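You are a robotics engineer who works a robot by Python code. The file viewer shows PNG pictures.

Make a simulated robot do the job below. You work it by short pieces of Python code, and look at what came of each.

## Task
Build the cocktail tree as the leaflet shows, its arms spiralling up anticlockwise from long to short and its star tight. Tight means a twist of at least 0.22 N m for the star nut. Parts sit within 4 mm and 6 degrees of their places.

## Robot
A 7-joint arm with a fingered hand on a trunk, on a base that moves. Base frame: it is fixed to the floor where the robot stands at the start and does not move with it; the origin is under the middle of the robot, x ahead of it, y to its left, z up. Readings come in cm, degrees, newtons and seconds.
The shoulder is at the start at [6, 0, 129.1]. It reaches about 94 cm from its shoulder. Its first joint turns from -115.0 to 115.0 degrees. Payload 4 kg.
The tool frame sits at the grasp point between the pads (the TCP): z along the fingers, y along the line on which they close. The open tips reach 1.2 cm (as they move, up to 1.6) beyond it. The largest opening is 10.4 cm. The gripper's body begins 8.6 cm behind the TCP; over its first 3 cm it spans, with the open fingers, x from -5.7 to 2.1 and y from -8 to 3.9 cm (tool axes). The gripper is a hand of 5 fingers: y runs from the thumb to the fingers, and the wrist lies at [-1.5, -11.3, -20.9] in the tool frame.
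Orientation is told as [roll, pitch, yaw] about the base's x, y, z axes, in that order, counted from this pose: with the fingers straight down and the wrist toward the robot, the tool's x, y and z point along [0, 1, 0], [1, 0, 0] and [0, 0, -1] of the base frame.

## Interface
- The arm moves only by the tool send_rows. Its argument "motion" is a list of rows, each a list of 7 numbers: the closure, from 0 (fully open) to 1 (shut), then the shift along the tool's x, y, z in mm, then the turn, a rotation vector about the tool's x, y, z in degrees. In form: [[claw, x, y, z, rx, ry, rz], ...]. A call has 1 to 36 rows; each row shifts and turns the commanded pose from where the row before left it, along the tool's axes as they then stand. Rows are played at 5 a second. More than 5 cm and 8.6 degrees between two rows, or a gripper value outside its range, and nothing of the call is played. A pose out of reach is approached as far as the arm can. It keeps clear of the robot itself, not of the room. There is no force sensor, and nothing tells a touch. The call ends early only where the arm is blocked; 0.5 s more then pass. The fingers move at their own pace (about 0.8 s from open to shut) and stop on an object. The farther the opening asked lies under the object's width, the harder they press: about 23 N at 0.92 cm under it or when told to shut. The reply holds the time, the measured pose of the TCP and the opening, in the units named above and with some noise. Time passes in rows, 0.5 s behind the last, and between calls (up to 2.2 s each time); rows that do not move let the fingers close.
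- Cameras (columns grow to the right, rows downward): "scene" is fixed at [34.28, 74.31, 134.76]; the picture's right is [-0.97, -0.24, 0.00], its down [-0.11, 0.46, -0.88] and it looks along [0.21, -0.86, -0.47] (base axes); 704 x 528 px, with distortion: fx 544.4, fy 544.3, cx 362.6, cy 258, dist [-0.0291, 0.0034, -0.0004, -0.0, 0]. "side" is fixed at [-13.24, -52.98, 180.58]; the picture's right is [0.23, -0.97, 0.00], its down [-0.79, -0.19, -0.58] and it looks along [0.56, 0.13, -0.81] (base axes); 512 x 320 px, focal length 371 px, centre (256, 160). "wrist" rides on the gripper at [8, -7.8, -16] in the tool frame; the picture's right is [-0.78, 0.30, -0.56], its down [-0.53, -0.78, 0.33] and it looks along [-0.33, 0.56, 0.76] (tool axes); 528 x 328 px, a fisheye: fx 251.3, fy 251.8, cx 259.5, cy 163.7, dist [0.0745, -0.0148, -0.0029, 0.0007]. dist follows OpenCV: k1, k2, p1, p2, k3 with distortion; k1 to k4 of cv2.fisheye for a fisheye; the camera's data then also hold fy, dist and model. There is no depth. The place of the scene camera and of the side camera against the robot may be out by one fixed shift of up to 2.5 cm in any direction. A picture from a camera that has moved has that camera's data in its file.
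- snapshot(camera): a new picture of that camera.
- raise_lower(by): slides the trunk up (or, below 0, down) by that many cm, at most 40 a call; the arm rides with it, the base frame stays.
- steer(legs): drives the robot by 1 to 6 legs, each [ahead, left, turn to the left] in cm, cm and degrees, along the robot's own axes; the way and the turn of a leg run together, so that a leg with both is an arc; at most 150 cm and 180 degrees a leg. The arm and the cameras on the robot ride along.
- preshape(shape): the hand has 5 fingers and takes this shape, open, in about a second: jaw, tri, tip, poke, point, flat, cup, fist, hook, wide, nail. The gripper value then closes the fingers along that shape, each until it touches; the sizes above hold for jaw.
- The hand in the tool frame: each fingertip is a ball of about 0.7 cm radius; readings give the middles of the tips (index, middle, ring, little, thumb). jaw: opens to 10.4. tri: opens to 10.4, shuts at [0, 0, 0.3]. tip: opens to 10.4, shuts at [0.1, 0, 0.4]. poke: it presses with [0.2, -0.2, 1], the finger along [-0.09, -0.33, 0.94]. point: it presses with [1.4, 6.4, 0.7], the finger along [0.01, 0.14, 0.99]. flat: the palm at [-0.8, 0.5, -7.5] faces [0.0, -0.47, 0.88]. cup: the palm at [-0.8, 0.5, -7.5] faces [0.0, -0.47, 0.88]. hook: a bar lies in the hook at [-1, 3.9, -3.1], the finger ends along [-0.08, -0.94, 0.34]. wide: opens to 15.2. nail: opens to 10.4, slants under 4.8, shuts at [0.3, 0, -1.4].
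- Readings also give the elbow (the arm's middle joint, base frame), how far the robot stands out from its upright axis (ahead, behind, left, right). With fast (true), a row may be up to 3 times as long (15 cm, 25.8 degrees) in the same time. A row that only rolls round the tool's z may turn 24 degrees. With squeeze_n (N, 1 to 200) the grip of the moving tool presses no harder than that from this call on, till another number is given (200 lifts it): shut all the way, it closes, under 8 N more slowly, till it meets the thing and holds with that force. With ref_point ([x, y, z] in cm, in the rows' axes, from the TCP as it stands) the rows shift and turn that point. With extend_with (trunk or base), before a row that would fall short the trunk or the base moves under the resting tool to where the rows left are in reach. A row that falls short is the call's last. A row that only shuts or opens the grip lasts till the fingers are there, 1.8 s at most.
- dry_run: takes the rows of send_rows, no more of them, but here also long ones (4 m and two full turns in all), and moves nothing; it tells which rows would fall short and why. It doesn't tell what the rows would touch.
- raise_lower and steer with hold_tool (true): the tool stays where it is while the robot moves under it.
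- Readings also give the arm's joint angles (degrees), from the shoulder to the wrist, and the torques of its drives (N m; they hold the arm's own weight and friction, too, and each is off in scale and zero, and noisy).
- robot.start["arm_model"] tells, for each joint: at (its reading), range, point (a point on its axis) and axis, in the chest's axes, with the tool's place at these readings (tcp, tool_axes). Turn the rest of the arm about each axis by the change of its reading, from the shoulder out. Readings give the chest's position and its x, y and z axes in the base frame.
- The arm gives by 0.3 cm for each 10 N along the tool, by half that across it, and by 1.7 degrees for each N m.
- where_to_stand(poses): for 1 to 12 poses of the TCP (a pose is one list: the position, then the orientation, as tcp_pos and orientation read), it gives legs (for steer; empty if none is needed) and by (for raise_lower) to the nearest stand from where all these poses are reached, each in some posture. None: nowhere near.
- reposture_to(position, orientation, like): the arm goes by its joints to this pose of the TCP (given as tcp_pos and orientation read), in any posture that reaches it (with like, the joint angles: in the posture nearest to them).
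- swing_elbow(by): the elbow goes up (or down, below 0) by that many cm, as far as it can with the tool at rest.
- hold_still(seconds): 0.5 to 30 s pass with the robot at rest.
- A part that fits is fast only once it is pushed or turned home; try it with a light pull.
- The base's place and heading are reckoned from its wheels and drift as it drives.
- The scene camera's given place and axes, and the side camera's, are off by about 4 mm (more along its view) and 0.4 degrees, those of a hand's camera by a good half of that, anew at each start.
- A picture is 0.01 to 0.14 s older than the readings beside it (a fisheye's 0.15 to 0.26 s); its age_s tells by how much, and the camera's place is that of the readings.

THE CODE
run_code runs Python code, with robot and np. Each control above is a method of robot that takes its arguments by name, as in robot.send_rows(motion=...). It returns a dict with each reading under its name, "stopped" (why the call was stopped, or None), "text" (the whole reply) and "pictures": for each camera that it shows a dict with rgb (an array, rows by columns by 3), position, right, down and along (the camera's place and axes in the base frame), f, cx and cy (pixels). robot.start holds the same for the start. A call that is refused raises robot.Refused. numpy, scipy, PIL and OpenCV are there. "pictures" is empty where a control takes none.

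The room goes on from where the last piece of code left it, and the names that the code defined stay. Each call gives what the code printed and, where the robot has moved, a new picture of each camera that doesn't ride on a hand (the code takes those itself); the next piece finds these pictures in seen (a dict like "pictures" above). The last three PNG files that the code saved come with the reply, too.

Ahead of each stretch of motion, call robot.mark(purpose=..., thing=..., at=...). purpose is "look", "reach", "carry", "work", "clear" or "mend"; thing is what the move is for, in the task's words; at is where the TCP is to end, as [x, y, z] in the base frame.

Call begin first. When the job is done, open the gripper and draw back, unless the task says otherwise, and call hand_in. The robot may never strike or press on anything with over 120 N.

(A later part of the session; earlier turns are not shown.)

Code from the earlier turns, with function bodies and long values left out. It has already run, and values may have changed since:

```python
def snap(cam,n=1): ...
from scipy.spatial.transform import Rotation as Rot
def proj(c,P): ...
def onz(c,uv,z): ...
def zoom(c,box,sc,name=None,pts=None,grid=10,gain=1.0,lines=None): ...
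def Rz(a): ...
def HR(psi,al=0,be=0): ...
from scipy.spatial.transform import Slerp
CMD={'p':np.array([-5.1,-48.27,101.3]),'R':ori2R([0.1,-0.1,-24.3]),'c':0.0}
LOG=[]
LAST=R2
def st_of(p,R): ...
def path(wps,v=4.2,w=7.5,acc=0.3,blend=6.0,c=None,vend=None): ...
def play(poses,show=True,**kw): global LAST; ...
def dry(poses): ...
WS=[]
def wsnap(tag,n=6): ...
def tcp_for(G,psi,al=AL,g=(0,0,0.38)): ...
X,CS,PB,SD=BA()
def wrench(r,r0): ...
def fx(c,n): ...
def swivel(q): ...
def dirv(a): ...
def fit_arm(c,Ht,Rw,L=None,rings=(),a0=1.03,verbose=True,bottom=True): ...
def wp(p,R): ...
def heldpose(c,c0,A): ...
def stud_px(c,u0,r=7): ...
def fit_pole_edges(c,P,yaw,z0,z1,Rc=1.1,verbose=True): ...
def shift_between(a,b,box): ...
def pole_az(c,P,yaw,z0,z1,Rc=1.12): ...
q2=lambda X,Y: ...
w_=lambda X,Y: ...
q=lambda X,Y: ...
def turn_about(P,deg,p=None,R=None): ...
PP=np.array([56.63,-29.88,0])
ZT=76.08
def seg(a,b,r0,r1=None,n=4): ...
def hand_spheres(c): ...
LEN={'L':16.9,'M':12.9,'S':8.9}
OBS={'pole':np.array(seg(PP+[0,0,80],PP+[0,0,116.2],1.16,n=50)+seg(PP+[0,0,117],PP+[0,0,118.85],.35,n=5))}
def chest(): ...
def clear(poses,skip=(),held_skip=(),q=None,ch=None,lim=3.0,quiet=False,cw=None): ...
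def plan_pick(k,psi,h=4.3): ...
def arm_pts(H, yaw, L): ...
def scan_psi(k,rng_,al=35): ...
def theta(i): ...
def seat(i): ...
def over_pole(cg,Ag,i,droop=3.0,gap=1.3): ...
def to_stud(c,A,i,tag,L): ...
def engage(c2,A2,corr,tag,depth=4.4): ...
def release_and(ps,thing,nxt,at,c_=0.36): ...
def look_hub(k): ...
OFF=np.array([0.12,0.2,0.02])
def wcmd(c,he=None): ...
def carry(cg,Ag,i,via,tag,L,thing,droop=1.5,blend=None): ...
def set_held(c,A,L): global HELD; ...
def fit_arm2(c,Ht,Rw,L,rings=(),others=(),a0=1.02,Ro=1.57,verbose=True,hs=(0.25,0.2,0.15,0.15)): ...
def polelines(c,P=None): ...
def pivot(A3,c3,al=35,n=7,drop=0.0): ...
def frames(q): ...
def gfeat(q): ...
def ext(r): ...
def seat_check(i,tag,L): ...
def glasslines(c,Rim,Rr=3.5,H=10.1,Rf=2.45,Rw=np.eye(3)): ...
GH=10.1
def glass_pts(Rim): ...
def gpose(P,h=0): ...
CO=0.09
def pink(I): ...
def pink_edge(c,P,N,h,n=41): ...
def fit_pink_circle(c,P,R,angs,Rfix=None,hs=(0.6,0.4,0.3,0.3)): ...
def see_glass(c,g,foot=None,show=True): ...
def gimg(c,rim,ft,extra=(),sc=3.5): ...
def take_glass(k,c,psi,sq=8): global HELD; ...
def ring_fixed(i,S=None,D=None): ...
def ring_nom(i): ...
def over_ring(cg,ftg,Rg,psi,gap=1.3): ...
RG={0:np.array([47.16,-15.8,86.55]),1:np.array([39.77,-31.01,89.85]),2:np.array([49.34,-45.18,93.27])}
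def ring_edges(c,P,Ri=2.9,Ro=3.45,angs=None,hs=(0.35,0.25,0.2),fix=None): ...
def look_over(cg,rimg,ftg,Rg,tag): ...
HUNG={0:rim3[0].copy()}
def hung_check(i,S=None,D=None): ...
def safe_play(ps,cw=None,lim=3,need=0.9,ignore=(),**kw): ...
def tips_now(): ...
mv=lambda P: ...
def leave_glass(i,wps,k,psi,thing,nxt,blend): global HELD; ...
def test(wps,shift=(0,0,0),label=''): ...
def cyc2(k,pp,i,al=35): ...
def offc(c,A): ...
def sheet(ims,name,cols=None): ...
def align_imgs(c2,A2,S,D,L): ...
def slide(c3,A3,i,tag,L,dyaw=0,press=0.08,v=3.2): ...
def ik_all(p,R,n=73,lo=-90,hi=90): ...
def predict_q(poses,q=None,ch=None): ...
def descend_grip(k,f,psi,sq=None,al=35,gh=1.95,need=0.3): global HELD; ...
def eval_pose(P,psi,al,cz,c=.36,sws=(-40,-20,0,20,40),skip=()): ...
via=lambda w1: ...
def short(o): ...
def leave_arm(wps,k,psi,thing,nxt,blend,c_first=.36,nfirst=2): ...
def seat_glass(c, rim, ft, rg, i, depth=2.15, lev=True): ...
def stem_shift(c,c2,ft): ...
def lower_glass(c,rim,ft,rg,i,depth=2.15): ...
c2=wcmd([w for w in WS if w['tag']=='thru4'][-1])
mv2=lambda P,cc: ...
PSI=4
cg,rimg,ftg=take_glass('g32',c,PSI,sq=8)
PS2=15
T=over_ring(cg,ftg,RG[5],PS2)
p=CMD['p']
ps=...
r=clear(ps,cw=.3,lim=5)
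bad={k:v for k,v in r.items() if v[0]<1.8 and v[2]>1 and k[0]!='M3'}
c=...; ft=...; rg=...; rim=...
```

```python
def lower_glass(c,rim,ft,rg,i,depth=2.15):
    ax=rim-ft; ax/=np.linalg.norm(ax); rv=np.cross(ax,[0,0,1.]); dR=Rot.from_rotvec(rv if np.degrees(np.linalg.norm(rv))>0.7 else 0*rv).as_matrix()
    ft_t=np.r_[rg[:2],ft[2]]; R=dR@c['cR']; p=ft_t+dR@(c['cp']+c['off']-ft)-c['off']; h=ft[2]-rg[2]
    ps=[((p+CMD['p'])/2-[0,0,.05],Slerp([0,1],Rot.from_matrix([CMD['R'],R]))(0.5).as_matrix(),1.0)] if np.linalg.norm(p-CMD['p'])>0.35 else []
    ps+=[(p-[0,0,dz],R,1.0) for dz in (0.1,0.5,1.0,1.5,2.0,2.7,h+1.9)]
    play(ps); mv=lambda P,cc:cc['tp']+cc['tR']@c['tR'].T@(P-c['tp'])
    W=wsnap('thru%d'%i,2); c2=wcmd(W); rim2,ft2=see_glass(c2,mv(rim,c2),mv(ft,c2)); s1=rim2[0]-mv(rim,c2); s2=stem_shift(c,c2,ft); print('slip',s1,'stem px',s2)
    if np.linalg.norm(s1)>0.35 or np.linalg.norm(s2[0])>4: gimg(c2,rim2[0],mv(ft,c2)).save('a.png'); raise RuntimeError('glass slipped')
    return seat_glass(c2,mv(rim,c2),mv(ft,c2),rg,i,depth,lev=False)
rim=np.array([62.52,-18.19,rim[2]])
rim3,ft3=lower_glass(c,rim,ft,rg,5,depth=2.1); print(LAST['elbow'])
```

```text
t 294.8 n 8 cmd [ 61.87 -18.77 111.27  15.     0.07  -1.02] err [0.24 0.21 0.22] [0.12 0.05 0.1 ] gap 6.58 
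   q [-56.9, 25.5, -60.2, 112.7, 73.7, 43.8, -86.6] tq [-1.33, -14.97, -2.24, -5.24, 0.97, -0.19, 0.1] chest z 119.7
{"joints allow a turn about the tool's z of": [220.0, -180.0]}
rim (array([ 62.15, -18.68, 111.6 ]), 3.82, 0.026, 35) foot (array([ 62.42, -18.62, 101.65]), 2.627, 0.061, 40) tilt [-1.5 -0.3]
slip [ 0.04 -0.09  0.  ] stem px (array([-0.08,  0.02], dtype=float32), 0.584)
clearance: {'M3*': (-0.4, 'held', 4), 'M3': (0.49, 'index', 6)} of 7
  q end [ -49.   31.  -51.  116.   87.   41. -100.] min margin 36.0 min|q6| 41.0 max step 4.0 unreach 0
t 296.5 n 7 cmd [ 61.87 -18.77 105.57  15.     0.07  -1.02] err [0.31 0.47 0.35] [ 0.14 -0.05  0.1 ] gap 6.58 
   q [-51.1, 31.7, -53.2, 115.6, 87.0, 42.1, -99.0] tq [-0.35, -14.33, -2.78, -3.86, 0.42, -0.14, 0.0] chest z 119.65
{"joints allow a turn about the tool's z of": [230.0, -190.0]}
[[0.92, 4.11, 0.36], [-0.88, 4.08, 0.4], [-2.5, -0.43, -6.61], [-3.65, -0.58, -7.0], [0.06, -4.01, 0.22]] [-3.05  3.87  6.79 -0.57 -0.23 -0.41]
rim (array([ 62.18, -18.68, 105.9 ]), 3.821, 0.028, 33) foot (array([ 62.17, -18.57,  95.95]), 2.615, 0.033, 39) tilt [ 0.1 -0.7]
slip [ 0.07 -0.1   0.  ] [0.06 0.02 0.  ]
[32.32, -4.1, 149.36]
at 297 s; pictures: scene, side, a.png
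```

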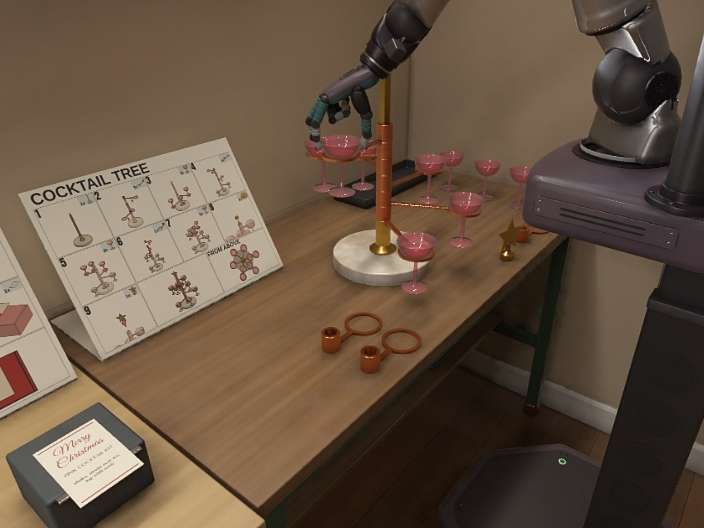

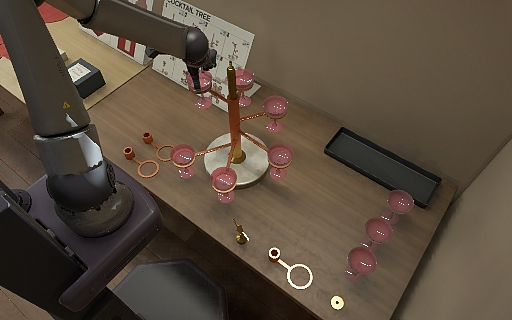

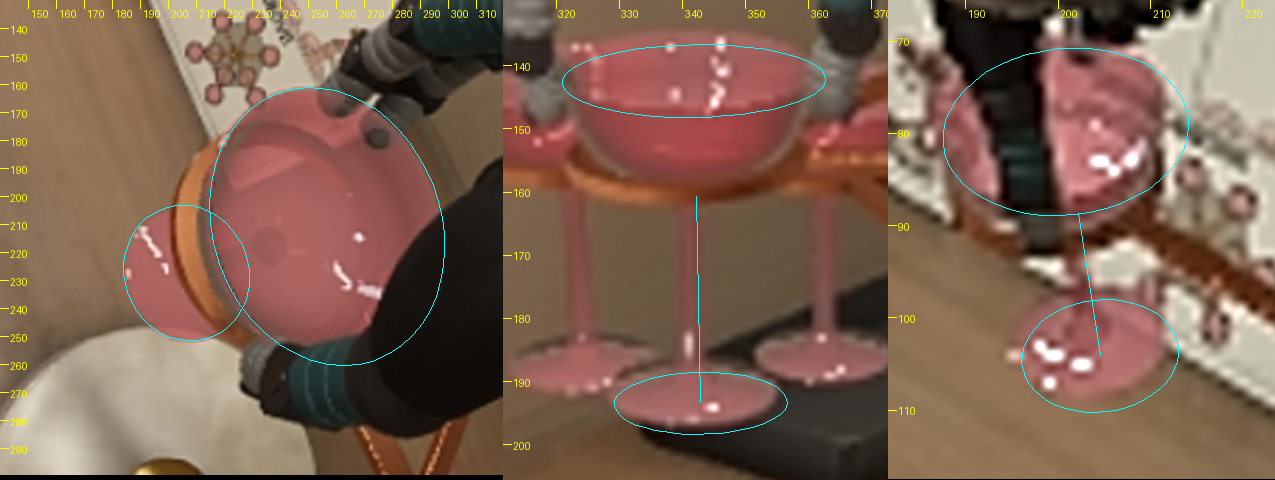

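```python
HELD=None; OBS['G6']=glass_pts(HUNG[5]+[0,.25,.3])
for k in ('S2','S1'):
  for al in (35,25):
    for psi in (50,66,80,95,110):
        P=tcp_for(np.r_[PB[k+'h'][:2],ZT+2.05],psi,al); print(k,al,psi,short(eval_pose(P,psi,al,119.7,skip=(k,),sws=(-30,0,30))))
for al in (35,25):
  for psi in (-72,-56,-42,-27,-12):
    print('place6',al,psi,[short(eval_pose(tcp_for(PP+[0,0,z],psi,al),psi,al,119.7,skip=('pole','M3'),sws=(-30,0,30))) for z in (122.5,seat(6)+2.05)])
```

```text
S2 35 50 (51.7, (-1.7, 'G6', 'wrist'), [(-30, -1.7, 71), (0, -1.9, 51), (30, -2.7, 34)])
S2 35 66 (55.8, (0.6, 'G6', 'wrist'), [(-30, 0.4, 76), (0, -2.1, 59), (30, -4.3, 47)])
S2 35 80 (59.1, (4.5, 'G6', 'wrist'), [(-30, 2.8, 81), (0, -0.4, 67), (30, -3.8, 59)])
S2 35 95 (62.1, (4.4, 'S1', 'index'), [(-30, 5.7, 87), (0, 2.3, 76), (30, -1.5, 71)])
S2 35 110 (64.6, (3.4, 'S1', 'index'), [(-30, 8.5, 93), (0, 5.2, 85), (30, 1.4, 82)])
S2 25 50 (48.6, (0.5, 'G6', 'wrist'), [(-30, 0.5, 64), (0, 0.4, 42), (30, -1.0, 23)])
S2 25 66 (52.4, (0.6, 'G6', 'wrist'), [(-30, 0.6, 68), (0, -0.6, 49), (30, -3.2, 35)])
S2 25 80 (55.5, (3.1, 'G6', 'wrist'), [(-30, 2.8, 73), (0, 0.3, 56), (30, -2.9, 46)])
S2 25 95 (58.5, (4.3, 'S1', 'index'), [(-30, 5.3, 78), (0, 2.5, 65), (30, -1.3, 58)])
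S2 25 110 (61.0, (3.4, 'S1', 'index'), [(-30, 8.2, 84), (0, 5.1, 73), (30, 1.2, 68)])
S1 35 50 (45.1, (-0.2, 'S2', 'little'), [(-30, 3.3, 71), (0, 3.3, 48), (30, 2.8, 26)])
S1 35 66 (49.1, (-0.1, 'S2', 'little'), [(-30, 3.6, 73), (0, 3.1, 52), (30, 0.4, 35)])
S1 35 80 (52.4, (0.6, 'S2', 'little'), [(-30, 5.1, 76), (0, 3.7, 58), (30, -0.0, 45)])
S1 35 95 (55.6, (1.5, 'S2', 'little'), [(-30, 8.7, 80), (0, 6.0, 65), (30, 1.6, 56)])
S1 35 110 (58.2, (2.3, 'S2', 'thumb'), [(-30, 12.3, 85), (0, 9.1, 72), (30, 4.3, 67)])
S1 25 50 (42.1, (0.6, 'S2', 'little'), [(-30, 5.1, 65), (0, 5.1, 42), (30, 5.0, 18)])
S1 25 66 (45.7, (0.6, 'S2', 'little'), [(-30, 5.9, 67), (0, 5.3, 44), (30, 2.7, 24)])
S1 25 80 (48.8, (1.4, 'S2', 'little'), [(-30, 6.0, 69), (0, 5.1, 48), (30, 1.9, 33)])
S1 25 95 (51.9, (2.1, 'S2', 'little'), [(-30, 8.1, 73), (0, 6.4, 55), (30, 2.5, 44)])
S1 25 110 (54.6, (2.9, 'S2', 'thumb'), [(-30, 11.3, 76), (0, 8.8, 61), (30, 4.5, 54)])
place6 35 -72 [(33.0, (16.8, 'G6', 'thumb'), [(-30, 33.1, 25), (0, 33.1, 17), (30, 33.1, 38)]), (27.3, (5.0, 'M2', 'middle'), [(-30, 22.9, 21), (0, 22.9, 15), (30, 22.9, 36)])]
place6 35 -56 [(34.0, (17.3, 'G6', 'thumb'), [(-30, 33.1, 41), (0, 33.1, 19), (30, 33.1, 23)]), (28.5, (5.0, 'M2', 'middle'), [(-30, 23.4, 39), (0, 23.4, 16), (30, 23.4, 17)])]
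place6 35 -42 [(36.2, (17.7, 'G6', 'thumb'), [(-30, 33.1, 56), (0, 33.1, 32), (30, 33.1, 21)]), (31.1, (5.0, 'M2', 'middle'), [(-30, 23.4, 52), (0, 23.4, 26), (30, 23.4, 2)])]
place6 35 -27 [(39.6, (18.0, 'M2', 'middle'), [(-30, 33.1, 70), (0, 33.1, 47), (30, 33.1, 32)]), (35.0, (5.0, 'M2', 'middle'), [(-30, 23.4, 64), (0, 23.4, 38), (30, 23.4, 15)])]
place6 35 -12 [(43.5, (17.6, 'G6', 'middle'), [(-30, 33.1, 82), (0, 33.1, 60), (30, 33.1, 45)]), (39.4, (5.0, 'M2', 'middle'), [(-30, 23.4, 74), (0, 23.4, 50), (30, 23.4, 30)])]
place6 25 -72 [(36.1, (16.8, 'G6', 'thumb'), [(-30, 33.1, 29), (0, 33.1, 30), (30, 33.1, 50)]), (30.1, (5.1, 'M2', 'middle'), [(-30, 22.5, 11), (0, 22.5, 15), (30, 22.5, 42)])]
place6 25 -56 [(36.3, (17.3, 'G6', 'thumb'), [(-30, 33.1, 37), (0, 33.1, 23), (30, 33.1, 36)]), (30.3, (5.1, 'M2', 'middle'), [(-30, 24.0, 27), (0, 24.0, 2), (30, 24.0, 25)])]
place6 25 -42 [(37.6, (17.7, 'G6', 'thumb'), [(-30, 33.1, 49), (0, 33.1, 29), (30, 33.1, 29)]), (31.8, (5.1, 'M2', 'middle'), [(-30, 24.0, 41), (0, 24.0, 15), (30, 24.0, 11)])]
place6 25 -27 [(39.9, (18.1, 'M2', 'middle'), [(-30, 33.1, 62), (0, 33.1, 41), (30, 33.1, 32)]), (34.6, (5.1, 'M2', 'middle'), [(-30, 24.0, 54), (0, 24.0, 28), (30, 24.0, 10)])]
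place6 25 -12 [(43.0, (17.7, 'G6', 'index'), [(-30, 33.1, 74), (0, 33.1, 53), (30, 33.1, 41)]), (38.1, (5.1, 'M2', 'middle'), [(-30, 24.0, 65), (0, 24.0, 40), (30, 24.0, 23)])]
at 297 s; pictures: none, as the robot has not moved
```

```python
def plan_pick(k,psi,h=4.3,al=35): return tcp_for(np.r_[PB[k+'h'][:2],ZT+2.05],psi,al)-OFF+[0,0,h]
PSI=110; AL_=30; Tp=plan_pick('S1',PSI,4.0,AL_); p=CMD['p']
wps=[(p+[0,0.3,7],15,0),(np.r_[54,1,111],65,12),(Tp+[0,0,15],PSI,AL_),(Tp,PSI,AL_)]
ps=path(wps,blend=[3.5,12,10],c=.36); ps=[(P,R,CO if j<5 else .36) for j,(P,R,_) in enumerate(ps)]
r=clear(ps,lim=6); t=dry(ps+[(Tp-[0,0,4],HR(PSI,AL_),.36)]); print(t)
for j in range(0,len(ps),2):
    P,R,_=ps[j]; st=st_of(P,R); print(j,st.round(),short(eval_pose(P,st[3],st[4],119.7,sws=(-60,-30,0,30)))[2])
if t.startswith('every') and all(v[0]>1.5 or (v[2]<3 and v[0]>0.4) for v in r.values()):
    release_and(ps,'sixth glass','first short arm',Tp-[0,0,4],c_=CO); print(LAST['elbow'],swivel(LAST['joint angles']))
    f=look_hub('S1'); sheet(hung_check(5),'b.png')
```

```text
clearance: {'G6': (0.56, 'index', 0), 'M3': (1.85, 'index', 0), 'S1': (2.64, 'middle', 20), 'pole': (3.66, 'palm', 0), 'table': (4.86, 'middle', 20), 'S2': (4.98, 'thumb', 20)} of 21
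  q end [ -53.   76.  -23.   77.   58.   79. -122.] min margin 29.0 min|q6| 43.0 max step 9.0 unreach 0
every row is in reach
0 [ 62. -19. 106.  15.   0.  -1.] [(-60, 7.7, 71), (-30, 7.7, 46), (0, 7.7, 21), (30, 7.7, 15)]
2 [ 62. -18. 112.  17.   0.  -0.] [(-60, 12.0, 74), (-30, 12.0, 50), (0, 12.0, 28), (30, 12.0, 23)]
4 [ 59. -12. 112.  31.   4.  -0.] [(-60, 13.3, 84), (-30, 13.3, 59), (0, 13.3, 37), (30, 13.3, 27)]
6 [ 57.  -7. 112.  45.   7.   0.] [(-60, 14.2, 92), (-30, 14.2, 67), (0, 14.2, 44), (30, 14.2, 32)]
8 [ 55.  -2. 111.  59.  11.   0.] [(-60, 15.2, 98), (-30, 15.2, 73), (0, 15.2, 52), (30, 15.2, 39)]
10 [ 54.   1. 108.  72.  15.  -0.] [(-60, 16.1, 103), (-30, 16.1, 80), (0, 16.1, 59), (30, 15.9, 46)]
12 [ 52.   4. 105.  86.  20.  -0.] [(-60, 14.7, 107), (-30, 14.7, 85), (0, 14.7, 66), (30, 14.7, 54)]
14 [ 51.   5. 100. 100.  26.  -0.] [(-60, 12.1, 109), (-30, 12.1, 89), (0, 12.1, 72), (30, 12.1, 63)]
16 [ 51.   6.  92. 109.  30.   0.] [(-60, 10.7, 107), (-30, 10.7, 88), (0, 10.7, 72), (30, 9.5, 65)]
18 [ 51.   6.  85. 110.  30.   0.] [(-60, 10.9, 102), (-30, 10.9, 84), (0, 9.6, 69), (30, 6.5, 62)]
20 [ 51.   6.  82. 110.  30.   0.] [(-60, 11.4, 100), (-30, 11.1, 82), (0, 9.2, 68), (30, 5.5, 61)]
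{"joints allow a turn about the tool's z of": [230.0, -190.0]}
t 302.9 n 21 cmd [ 50.53   6.44  82.44 110.    30.     0.  ] err [0.02 0.47 0.37] [0.19 0.07 0.2 ] gap 6.74 
   q [-54.8, 75.4, -25.0, 77.7, 60.1, 81.0, -122.6] tq [-2.42, -27.51, -1.63, -2.62, 0.36, 0.93, 0.01] chest z 119.47
{"joints allow a turn about the tool's z of": [130.0, -100.0]}
[45.38, 5.11, 128.39] -25.960323677389017
(array([50.6 ,  6.08, 79.51]), np.float64(-113.24413772585731), np.float64(0.9888221240457734), np.float64(0.00968171688147601)) [50.47  6.58 79.51] -114.04492796203361
at 303 s; pictures: scene, side, a.png, b.png
```

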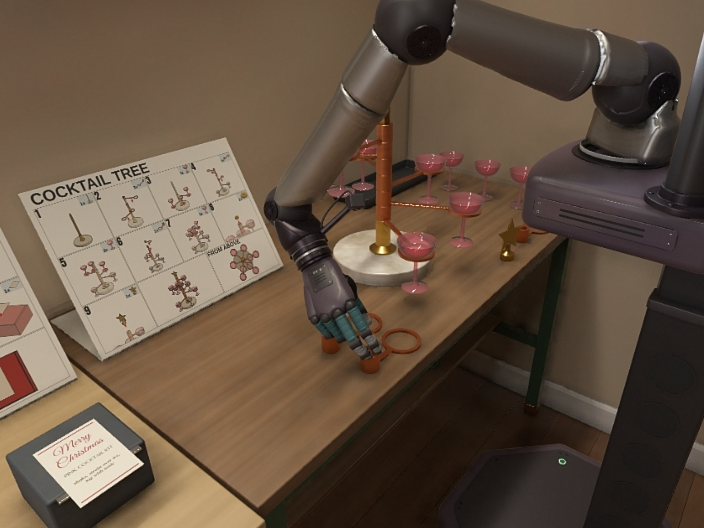

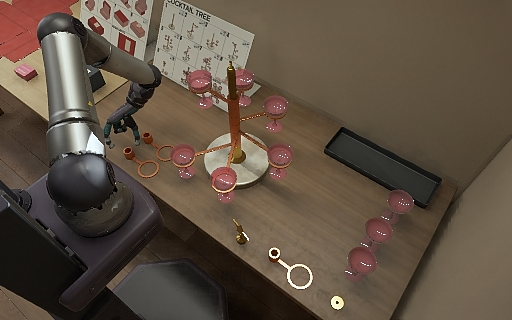

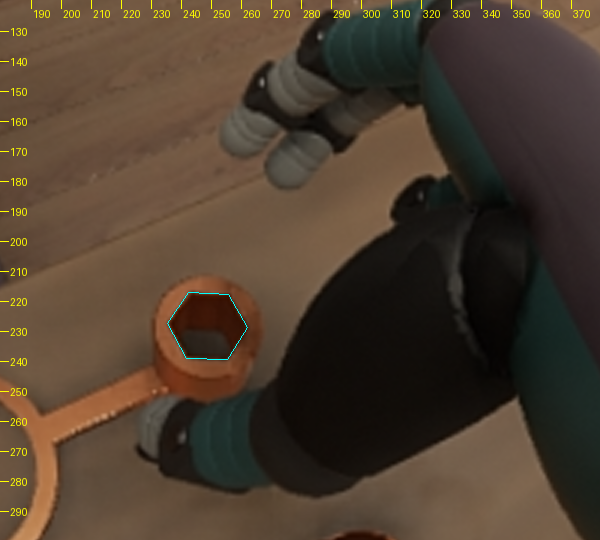

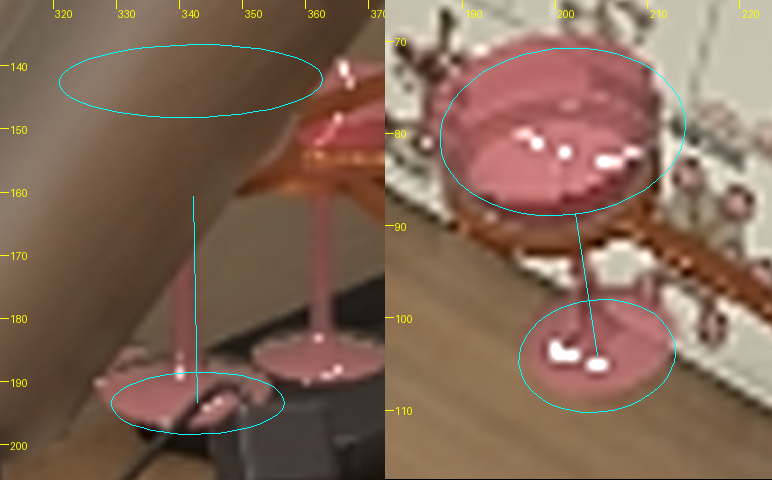

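```python
f=(np.array([50.56,6.2,f[0][2]])+0.05*dirv(PSI+90),)+tuple(f[1:])
cg,Ag=descend_grip('S1',f,PSI,sq=200,al=AL_,gh=1.82,need=0.3); offc(cg,Ag); print(ext(LAST)[0],LAST['elbow'])
```

```text
clearance: {'table': (0.63, 'middle', 4), 'S1': (1.15, 'middle', 4)} of 5
  q end [ -53.   82.  -24.   73.   61.   79. -124.] min margin 35.0 min|q6| 79.0 max step 2.0 unreach 0
t 304.3 n 5 cmd [ 50.57   6.05  78.21 110.    30.     0.  ] err [0.25 0.33 0.16] [0.19 0.07 0.2 ] gap 6.74 
   q [-53.3, 82.2, -23.9, 72.5, 61.5, 79.2, -123.5] tq [-1.64, -27.34, -1.31, -2.0, 0.38, 0.91, 0.1] chest z 119.92
{"joints allow a turn about the tool's z of": [210.0, -80.0]}
t 307.0 n 1 cmd [ 50.57   6.05  78.21 110.    30.     0.  ] err [0.17 0.38 0.33] [0.28 0.1  0.1 ] gap 2.03 
   q [-53.4, 82.1, -23.9, 72.6, 61.5, 79.1, -123.5] tq [-2.52, -27.93, -1.66, -1.97, 0.34, 0.87, 0.04] chest z 119.92
{"joints allow a turn about the tool's z of": [210.0, -80.0]}
(array([50.55,  5.94, 79.51]), np.float64(-111.99394228352898), np.float64(0.9782187957256445), np.float64(0.007507472631132548)) (array([50.6 ,  5.79, 79.51]), np.float64(-113.21399970451724), np.float64(1.0035571497457325), np.float64(0.006235582975369306)) [[0.87, 1.58, 0.48], [-0.86, 1.77, 0.24], [-2.43, -0.75, -6.16], [-3.58, -0.8, -6.65], [-0.05, -2.13, 0.3]]
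hub top [50.6   5.79 79.51] yaw,droop,roll [-113.3     0.22   -0.77] da -0.029 cost 4.3 n 60
hub off centre: x 0.05 y -0.40, top above G 1.61
[-0.38 -0.34  1.49  0.12 -0.12 -0.19] [46.07, 4.3, 124.88]
at 307 s; pictures: scene, side, a.png
```

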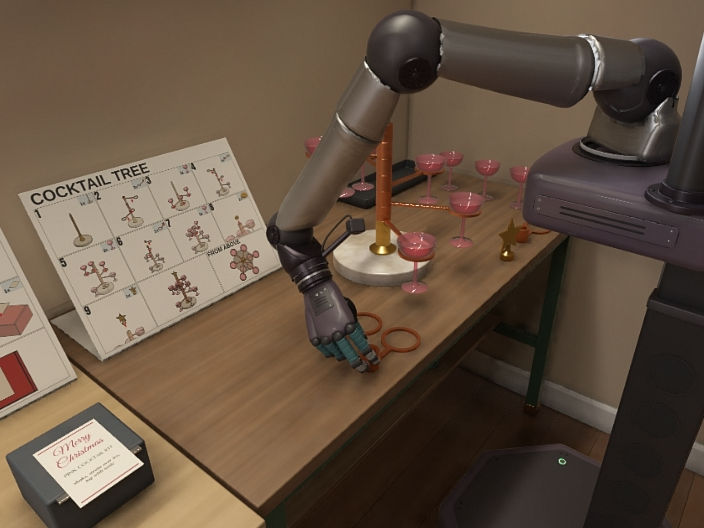

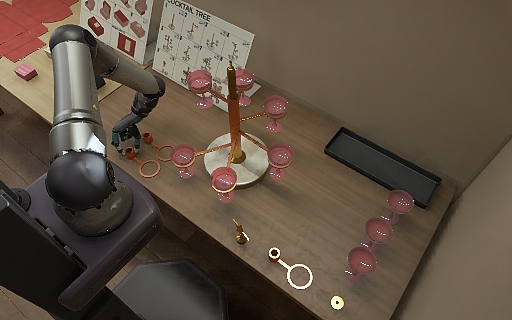

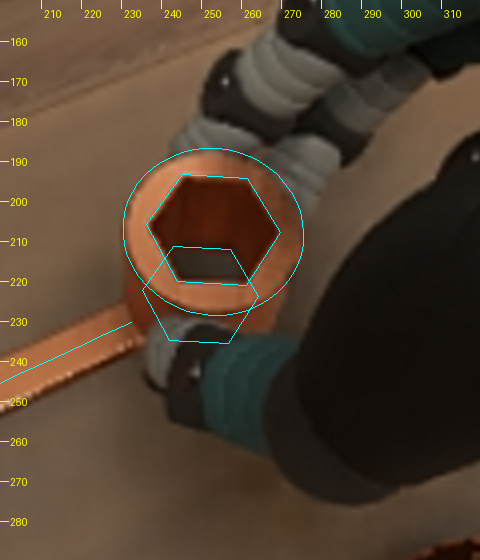

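```python
def refit_z(cg,Ag,dz=None):
    dz=-(LOG[-1]['e'][2]-OFF[2]) if dz is None else dz
    P=onz(cg,proj(cg,Ag[0])[0],Ag[0][2]+dz); A=fit_arm(cg,P,Ag[1]); offc(cg,A); return A
Ag=refit_z(cg,Ag); set_held(cg,Ag,LEN['S'])
via=lambda w1:[(CMD['p']+[-0.5,0.5,20],100,30),(np.r_[51,-6,121],55,30),(w1[0]+[-3,10,3.5],w1[1]+20,30)]
c,A,S,D=carry(cg,Ag,6,via,'S1',LEN['S'],'first short arm',droop=1.5,blend=[12,14,10,2.5]); offc(c,A); print(LAST['elbow'],swivel(LAST['joint angles']))
```

```text
hub top [50.54  5.91 79.2 ] yaw,droop,roll [-113.29   -0.06   -0.48] da -0.008 cost 4.5 n 60
hub off centre: x 0.07 y -0.26, top above G 1.30
(array([ 56.73, -29.99, 122.89]), np.float64(-13.261374510689121), np.float64(31.02231900547306), np.float64(1.2741263764333965))
clearance: {'table*': (0.17, 'held', 0), 'S2*': (1.27, 'held', 0), 'table': (1.34, 'middle', 0), 'pole*': (1.4, 'held', 24), 'pole': (2.32, 'middle', 24), 'S2': (2.77, 'little', 0)} of 25
  q end [-33.  20. -64. 103.  68.  71. -55.] min margin 24.0 min|q6| 66.0 max step 6.0 unreach 0
every row is in reach
t 313.2 n 25 cmd [ 56.73 -29.99 122.89 -13.26  31.02   1.27] err [0.14 0.22 0.  ] [ 0.27 -0.05 -0.1 ] gap 1.96 
   q [-34.7, 20.2, -66.5, 103.0, 68.6, 72.0, -55.1] tq [-2.49, -13.8, -2.01, -5.69, 1.34, 0.16, 0.15] chest z 119.65
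{"joints allow a turn about the tool's z of": [130.0, -120.0]}
[[0.77, 1.58, 0.52], [-0.86, 1.77, 0.24], [-2.37, -0.4, -6.72], [-3.73, -0.48, -7.06], [0.09, -2.13, 0.26]]
hub top [ 56.68 -29.45 123.89] yaw,droop,roll [121.24  -0.53   1.24] da -0.011 cost 5.5 n 59
hub off centre: x 0.10 y -0.24, top above G 1.30
[27.89, -10.24, 152.68] -21.167915759250143
at 313 s; pictures: scene, side, a.png
```

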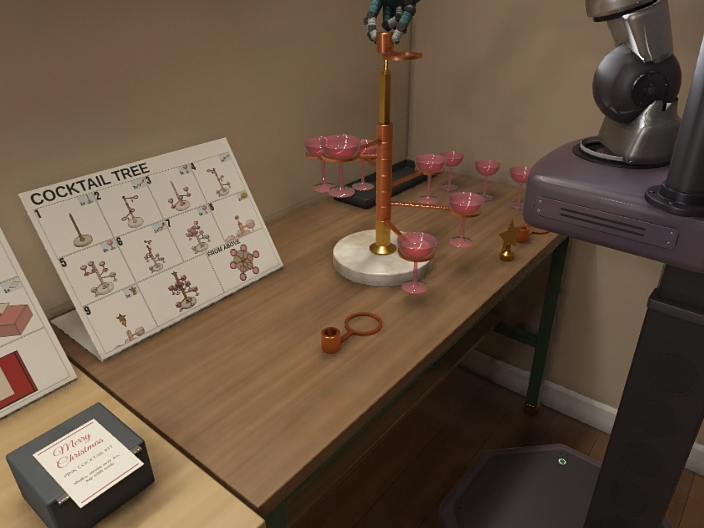

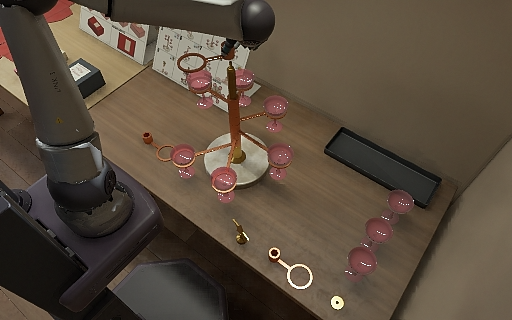

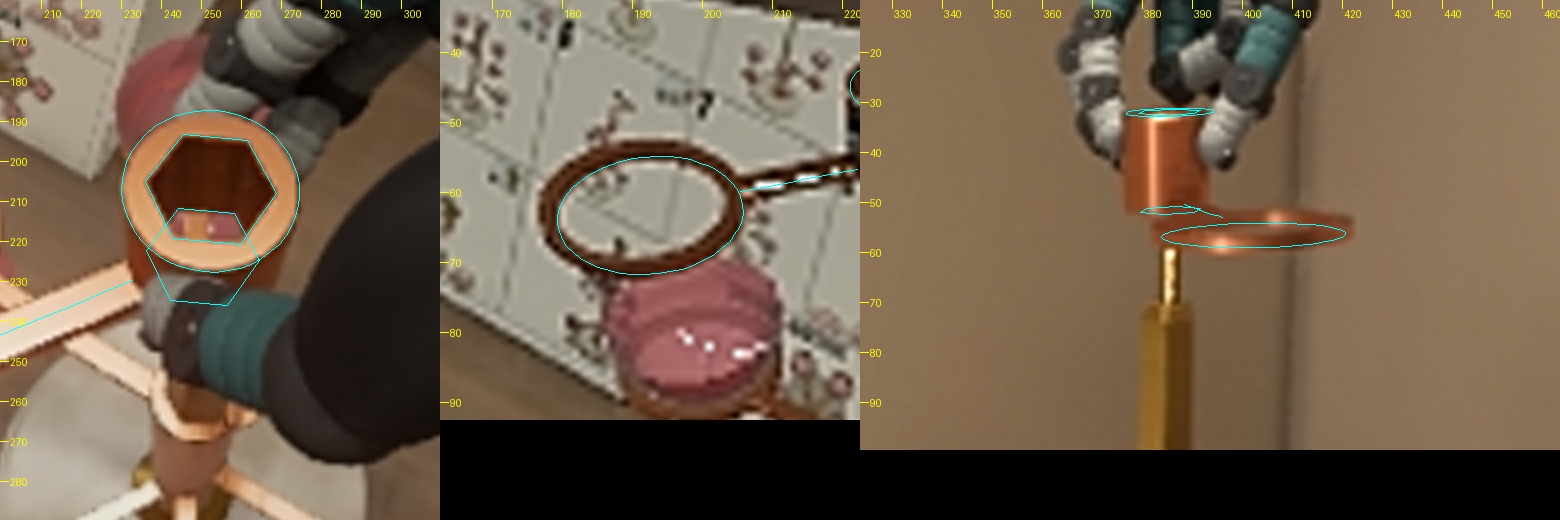

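```python
c2,A2,corr=to_stud(c,A,6,'S1',LEN['S'])
S=fx(snap('scene',4),'s'); D=fx(snap('side',4),'d'); sheet(align_imgs(c2,A2,S,D,LEN['S']),'b.png')
```

```text
t 314.5 n 5 cmd [ 56.74 -30.41 119.85  -9.64  31.5   -0.21] err [0.18 0.12 0.05] [0.42 0.11 0.05] gap 1.95 
   q [-28.4, 24.5, -61.9, 104.4, 73.5, 74.5, -63.4] tq [-2.38, -14.59, -2.2, -5.79, 1.48, 0.39, 0.1] chest z 119.65
{"joints allow a turn about the tool's z of": [140.0, -120.0]}
hub top [ 56.64 -29.88 120.85] yaw,droop,roll [123.78   0.85  -1.45] da -0.019 cost 4.5 n 44
stud [ 56.46 -29.95 119.18] corr [-0.28 -0.08  0.  ]
at 315 s; pictures: scene, side, a.png, b.png
```

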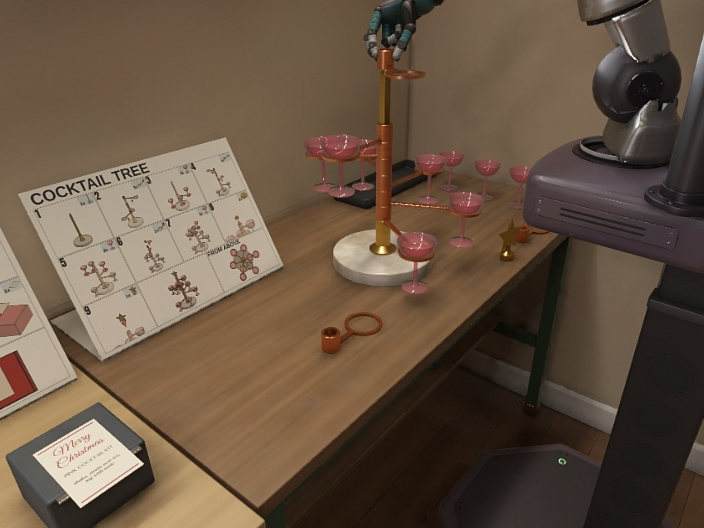

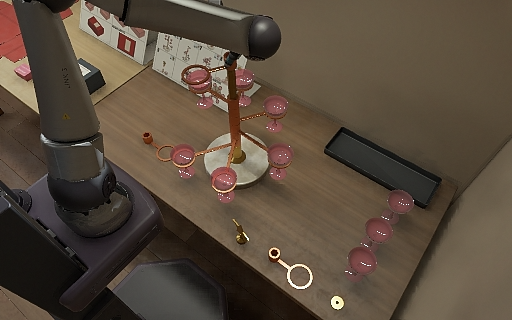

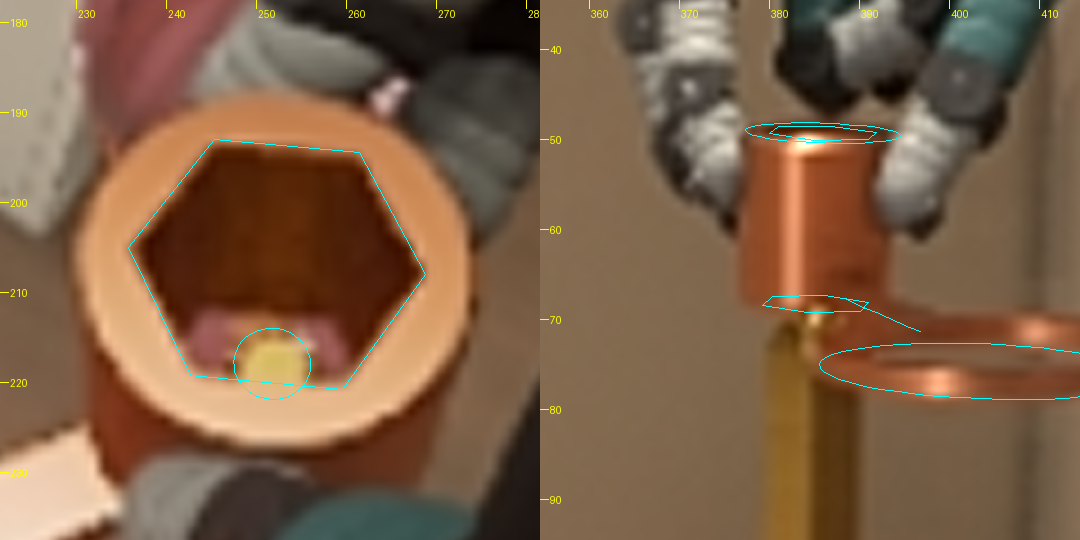

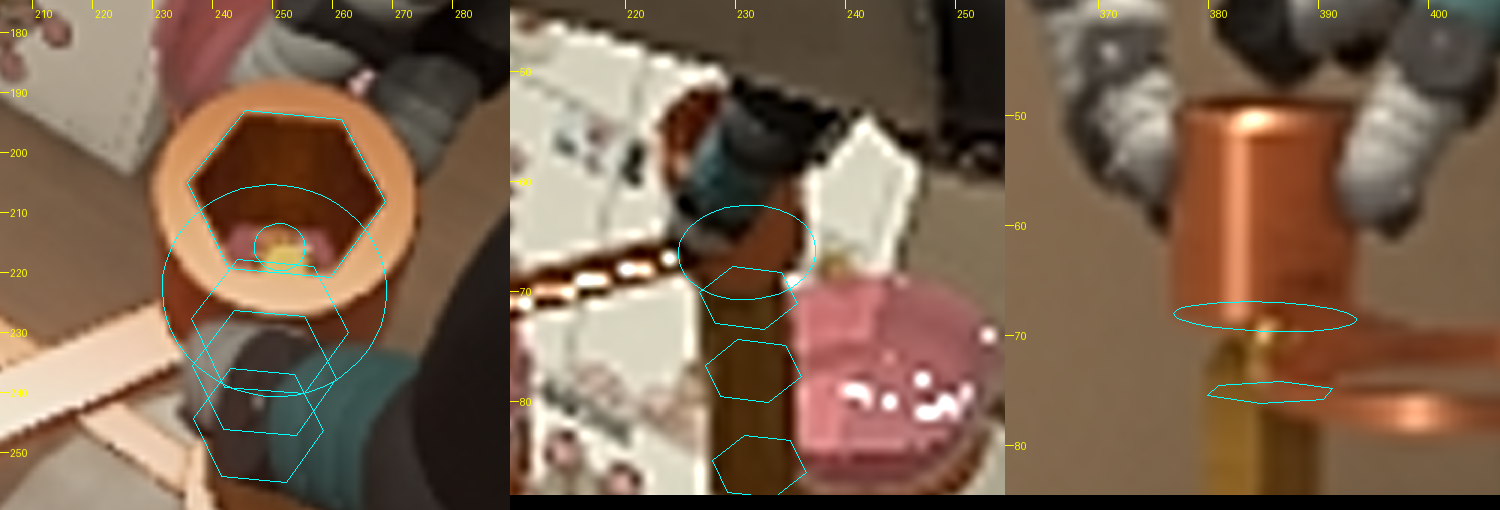

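```python
A2=(A2[0],Rz(124))
c3,A3,f3,fp,ok,im=engage(c2,A2,np.array([-0.06,-0.05,0]),'S1'); print(ok,ext(LAST)[0]); im.save('b.png')
if ok:
    ims=slide(c3,A3,6,'S1',LEN['S'],press=0.2); sheet(ims,'a.png')
```

```text
t 316.6 n 8 cmd [ 56.68 -30.46 115.45  -9.64  31.5   -0.21] err [0.22 0.29 0.04] [0.42 0.11 0.05] gap 1.96 
   q [-25.3, 29.2, -58.8, 107.8, 78.9, 73.4, -70.5] tq [-2.18, -16.15, -1.73, -4.62, 1.13, 0.88, 0.14] chest z 119.74
{"joints allow a turn about the tool's z of": [150.0, -140.0]}
hub (array([ 56.54, -29.93, 116.45]), np.float64(124.91769640585734), np.float64(1.0224779713998327), np.float64(0.0069236489804791)) slip [-0.04  0.    0.  ] 
pole top (array([ 56.44, -29.95, 117.05]), np.float64(124.64003623247062), np.float64(0.7030224971592467), np.float64(0.012522388880857206))
True [-0.43 -0.55  1.22 -0.31  0.07 -0.19]
clearance: {'M3*': (-0.22, 'held', 6), 'pole': (0.16, 'thumb', 0), 'M3': (1.18, 'middle', 6)} of 7
  q end [-20.  36. -52. 111.  86.  71. -80.] min margin 41.0 min|q6| 71.0 max step 3.0 unreach 0
every row is in reach
t 318.5 n 7 cmd [ 56.68 -30.46 109.15  -9.64  31.5   -0.21] err [0.22 0.24 0.3 ] [ 0.47 -0.21  0.15] gap 1.96 
   q [-21.0, 36.6, -54.0, 110.5, 86.7, 72.8, -79.8] tq [-2.92, -15.82, -1.82, -3.88, 0.44, 0.63, 0.19] chest z 119.71
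{"joints allow a turn about the tool's z of": [200.0, -170.0]}
ring (array([ 52.14, -22.98, 107.17]), np.float64(3.2471614262212993), np.float64(0.030497450981047045), np.int64(21)) r 8.24 yaw err -1.03
ring (array([ 51.68, -22.2 , 107.17]), np.float64(3.169772887777612), np.float64(0.028360536622401462), np.int64(46)) r 9.13 yaw err -1.31
pole shift (array([ 6.77, -9.32], dtype=float32), 0.422) (array([-0.28,  0.37], dtype=float32), 0.946) force [-2.32  0.2   4.14 -0.43 -0.47 -0.4 ] [[0.98, 1.52, 0.49], [-0.89, 1.6, 0.26], [-2.37, -0.4, -6.72], [-3.73, -0.48, -7.06], [0.23, -2.17, 0.29]]
at 319 s; pictures: scene, side, b.png, a.png
```

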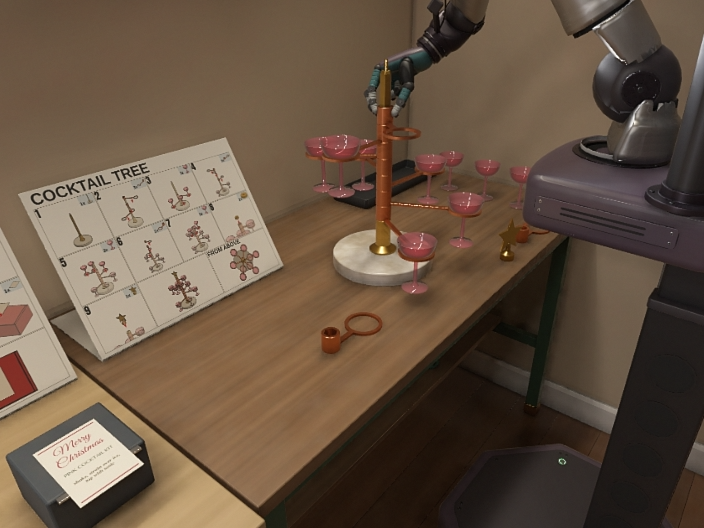

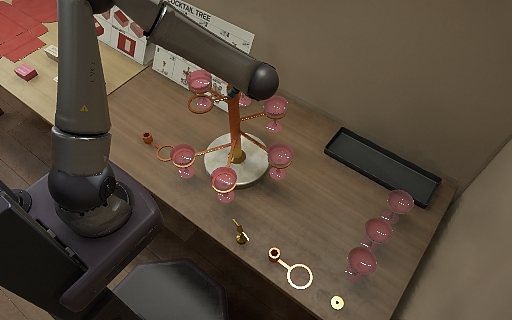

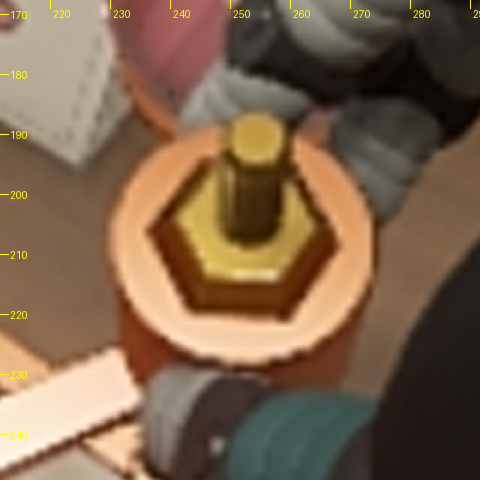

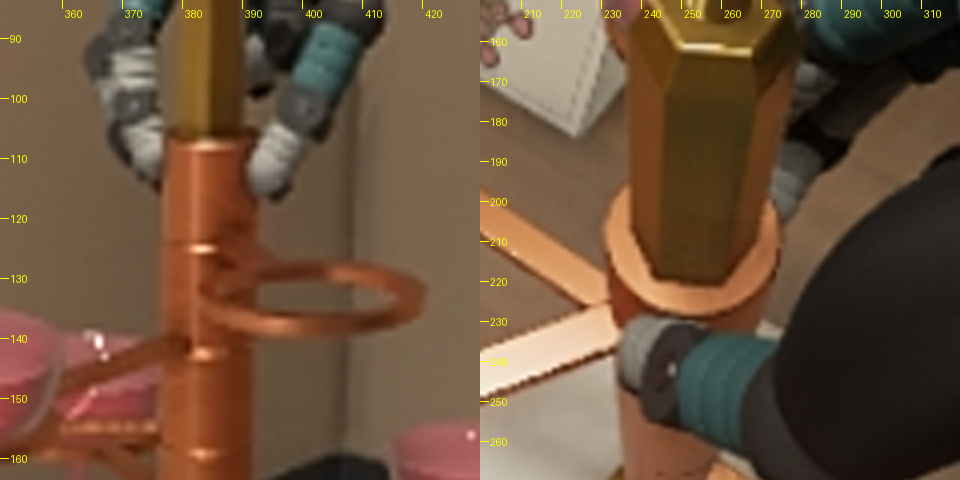

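```python
HELD=None; OBS['S1']=arm_pts(PP+[0,0,seat(6)],theta(6),LEN['S'])
for al in (30,22):
  for psi in (35,50,66,80):
    P=tcp_for(np.r_[PB['S3h'][:2],ZT+2.05],psi,al); print('S3',al,psi,short(eval_pose(P,psi,al,119.7,skip=('S3',),sws=(-30,0,30))))
PSI=62; AL_=28; Tp=plan_pick('S3',PSI,4.0,AL_); p=CMD['p']; s=st_of(p,CMD['R'])
wps=[(p+6.5*dirv(s[3]-90)+[0,0,1.2],s[3],s[4]),(np.r_[38,-48,106],35,AL_),(Tp+[0,0,11],PSI,AL_),(Tp,PSI,AL_)]
ps=path(wps,blend=[4,12,8],c=.36)
r=clear(ps,lim=6); t=dry(ps+[(Tp-[0,0,4],HR(PSI,AL_),.36)]); print(t); clear([(Tp-[0,0,4],HR(PSI,AL_),.36)],lim=6);
```

```text
S3 30 35 (58.6, (3.5, 'star', 'index'), [(-30, 6.3, 85), (0, 6.3, 75), (30, 6.3, 73)])
S3 30 50 (59.4, (2.6, 'star', 'index'), [(-30, 6.1, 86), (0, 6.1, 79), (30, 6.1, 79)])
S3 30 66 (59.5, (1.7, 'star', 'index'), [(-30, 7.2, 85), (0, 7.2, 80), (30, 7.2, 82)])
S3 30 80 (58.9, (1.2, 'star', 'index'), [(-30, 9.5, 83), (0, 9.5, 79), (30, 9.5, 83)])
S3 22 35 (55.9, (3.3, 'star', 'index'), [(-30, 8.7, 79), (0, 8.7, 67), (30, 8.7, 64)])
S3 22 50 (56.9, (2.3, 'star', 'index'), [(-30, 8.0, 80), (0, 8.0, 71), (30, 8.0, 70)])
S3 22 66 (57.4, (1.5, 'star', 'index'), [(-30, 8.4, 80), (0, 8.4, 73), (30, 8.4, 75)])
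S3 22 80 (57.1, (1.2, 'star', 'index'), [(-30, 9.9, 78), (0, 9.9, 73), (30, 9.9, 77)])
clearance: {'S1': (1.76, 'thumb', 0), 'star': (2.06, 'index', 16), 'pole': (2.19, 'thumb', 0), 'S3': (2.62, 'middle', 16), 'M3': (2.72, 'thumb', 0), 'table': (4.89, 'middle', 16), 'M2': (5.27, 'middle', 0)} of 17
  q end [  28.   82.  -38.   69.   44.   90. -151.] min margin 8.0 min|q6| 74.0 max step 8.0 unreach 0
every row is in reach
clearance: {'S3': (0.67, 'thumb', 0), 'table': (0.89, 'middle', 0), 'star': (2.02, 'index', 0)} of 1
  q end [  25.   91.  -45.   65.   54.   93. -154.] min margin 18.0 min|q6| 93.0 max step 0 unreach 0
at 319 s; pictures: scene, side
```

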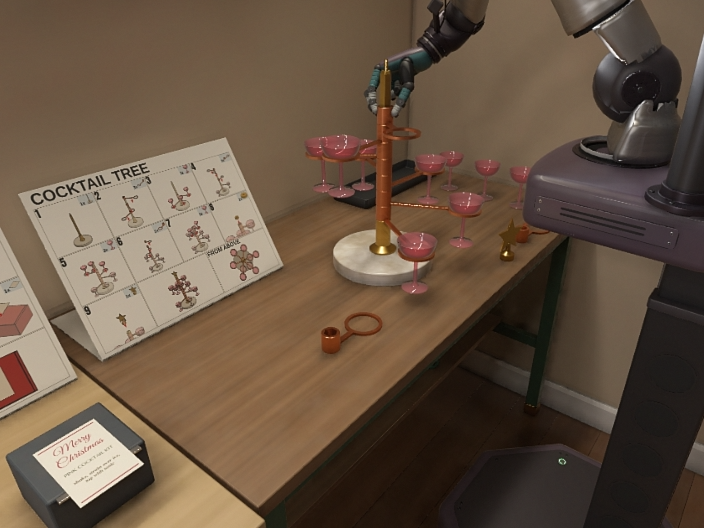

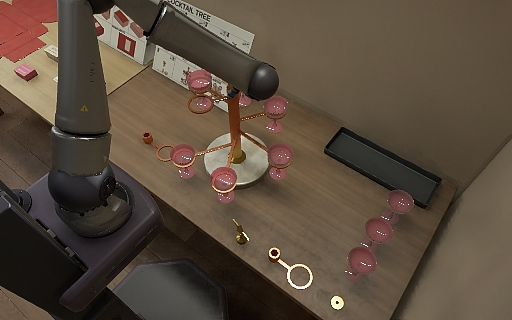

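```python
PSI=60; Tp=plan_pick('S3',PSI,4.0,AL_)
wps=[(p+6.5*dirv(s[3]-90)+[0,0,1.2],s[3],s[4]),(np.r_[38,-49,105],30,AL_),(Tp+[0,-1.5,10],PSI-3,AL_),(Tp,PSI,AL_)]
ps=path(wps,blend=[4,12,8],c=.36); r=clear(ps,lim=3); t=dry(ps+[(Tp-[0,0,4],HR(PSI,AL_),.36)]); print(t)
if t.startswith('every') and min(v[0] for v in r.values())>1.5:
    release_and(ps,'first short arm','second short arm',Tp-[0,0,4]); print(LAST['elbow'],swivel(LAST['joint angles']))
    f=look_hub('S3')
```

```text
clearance: {'S1': (1.77, 'thumb', 0), 'star': (2.12, 'index', 15), 'pole': (2.2, 'thumb', 0), 'S3': (2.62, 'middle', 15), 'M3': (2.72, 'thumb', 0)} of 16
  q end [  28.   82.  -38.   69.   45.   91. -150.] min margin 9.0 min|q6| 74.0 max step 8.0 unreach 0
every row is in reach
{"joints allow a turn about the tool's z of": [200.0, -170.0]}
t 324.4 n 16 cmd [ 26.83 -49.18  82.45  60.    28.     0.  ] err [ 0.26  0.26 -0.17] [ 0.22 -0.01  0.  ] gap 6.5 
   q [28.1, 82.2, -36.9, 69.9, 44.7, 89.9, -150.2] tq [-2.33, -27.96, -3.48, -1.76, -0.07, 0.98, 0.13] chest z 119.62
{"joints allow a turn about the tool's z of": [130.0, -80.0]}
[37.33, -40.11, 124.27] -39.324447462364965
(array([ 26.87, -49.19,  79.51]), np.float64(-113.87560048507422), np.float64(1.0209730836991049), np.float64(0.007716765057090355)) [ 26.8  -48.9   79.51] -114.53400022101387
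at 324 s; pictures: scene, side, a.png
```

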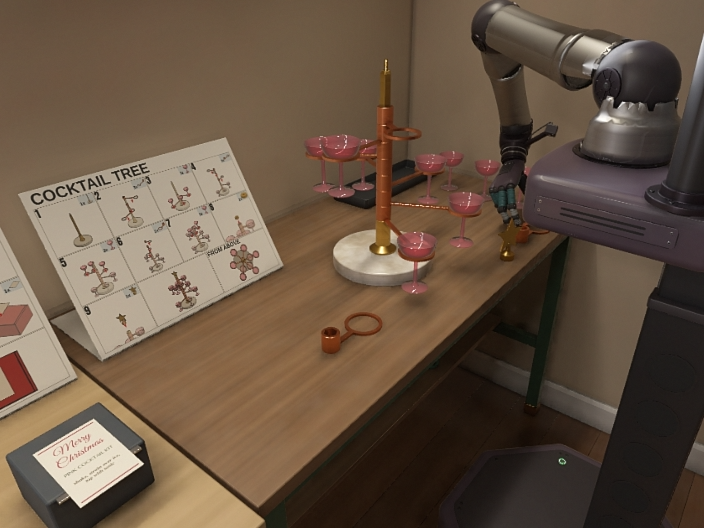

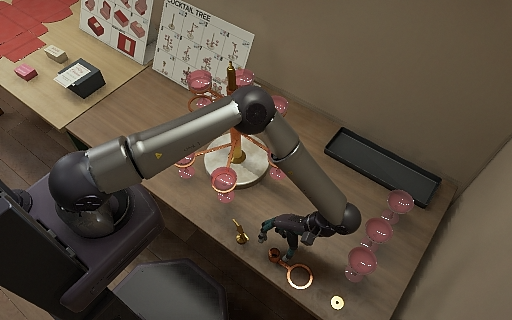

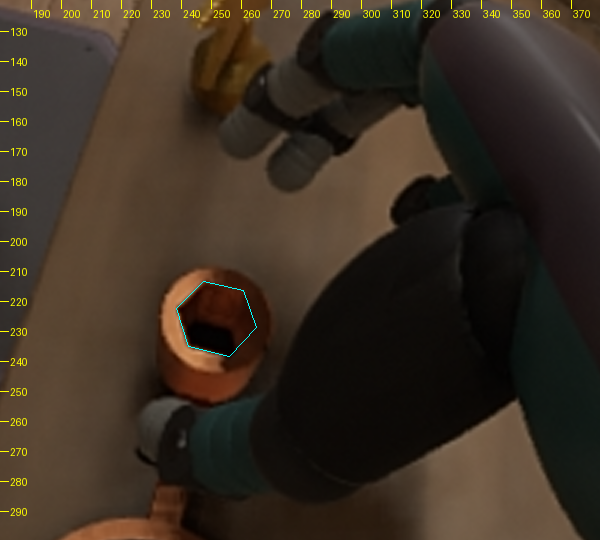

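```python
f=(f[0]+0.03*dirv(PSI+90)-0.07*dirv(PSI),)+tuple(f[1:])
cg,Ag=descend_grip('S3',f,PSI,sq=200,al=AL_,gh=2.15,need=0.3); offc(cg,Ag); print(ext(LAST)[0],LAST['elbow'])
W0=[w for w in WS if w['tag']=='preS3'][-1]
sheet([zoom(W0,(200,50,320,180),5,gain=1.8),zoom(cg,(200,30,320,160),5,gain=1.8)],'b.png')
```

```text
clearance: {'S3': (0.77, 'thumb', 4), 'table': (0.99, 'middle', 4)} of 5
  q end [  30.   88.  -36.   64.   46.   89. -149.] min margin 22.0 min|q6| 89.0 max step 2.0 unreach 0
t 325.7 n 5 cmd [ 26.84 -49.53  78.55  60.    28.     0.  ] err [ 0.31  0.34 -0.22] [0.36 0.02 0.  ] gap 6.5 
   q [30.0, 87.0, -34.9, 65.0, 45.2, 88.3, -148.7] tq [-1.55, -27.16, -2.13, -2.63, -0.07, 0.93, 0.16] chest z 119.62
{"joints allow a turn about the tool's z of": [360.0, -80.0]}
t 328.0 n 1 cmd [ 26.84 -49.53  78.55  60.    28.     0.  ] err [ 0.29  0.33 -0.26] [0.36 0.02 0.  ] gap 2.46 
   q [30.0, 87.0, -34.9, 65.0, 45.2, 88.3, -148.8] tq [-1.8, -27.59, -2.52, -2.1, -0.21, 1.25, 0.09] chest z 119.62
{"joints allow a turn about the tool's z of": [360.0, -80.0]}
(array([ 26.61, -49.41,  79.51]), np.float64(-116.48569907496335), np.float64(1.004020734063713), np.float64(0.008916043253961007)) (array([ 26.58, -49.39,  79.51]), np.float64(-115.60117077663747), np.float64(1.0230443894816563), np.float64(0.007856655088664947)) [[0.92, 1.7, 0.37], [-0.74, 1.74, 0.44], [-2.57, -0.72, -5.8], [-3.61, -0.89, -6.55], [-0.06, -2.14, 0.25]]
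hub top [ 26.58 -49.39  79.51] yaw,droop,roll [-115.42   -0.06   -0.03] da -0.006 cost 5.4 n 60
hub off centre: x 0.12 y -0.24, top above G 1.28
[-0.58  1.43  1.3  -0.6  -0.27 -0.17] [36.23, -40.66, 121.74]
at 328 s; pictures: scene, side, a.png, b.png
```

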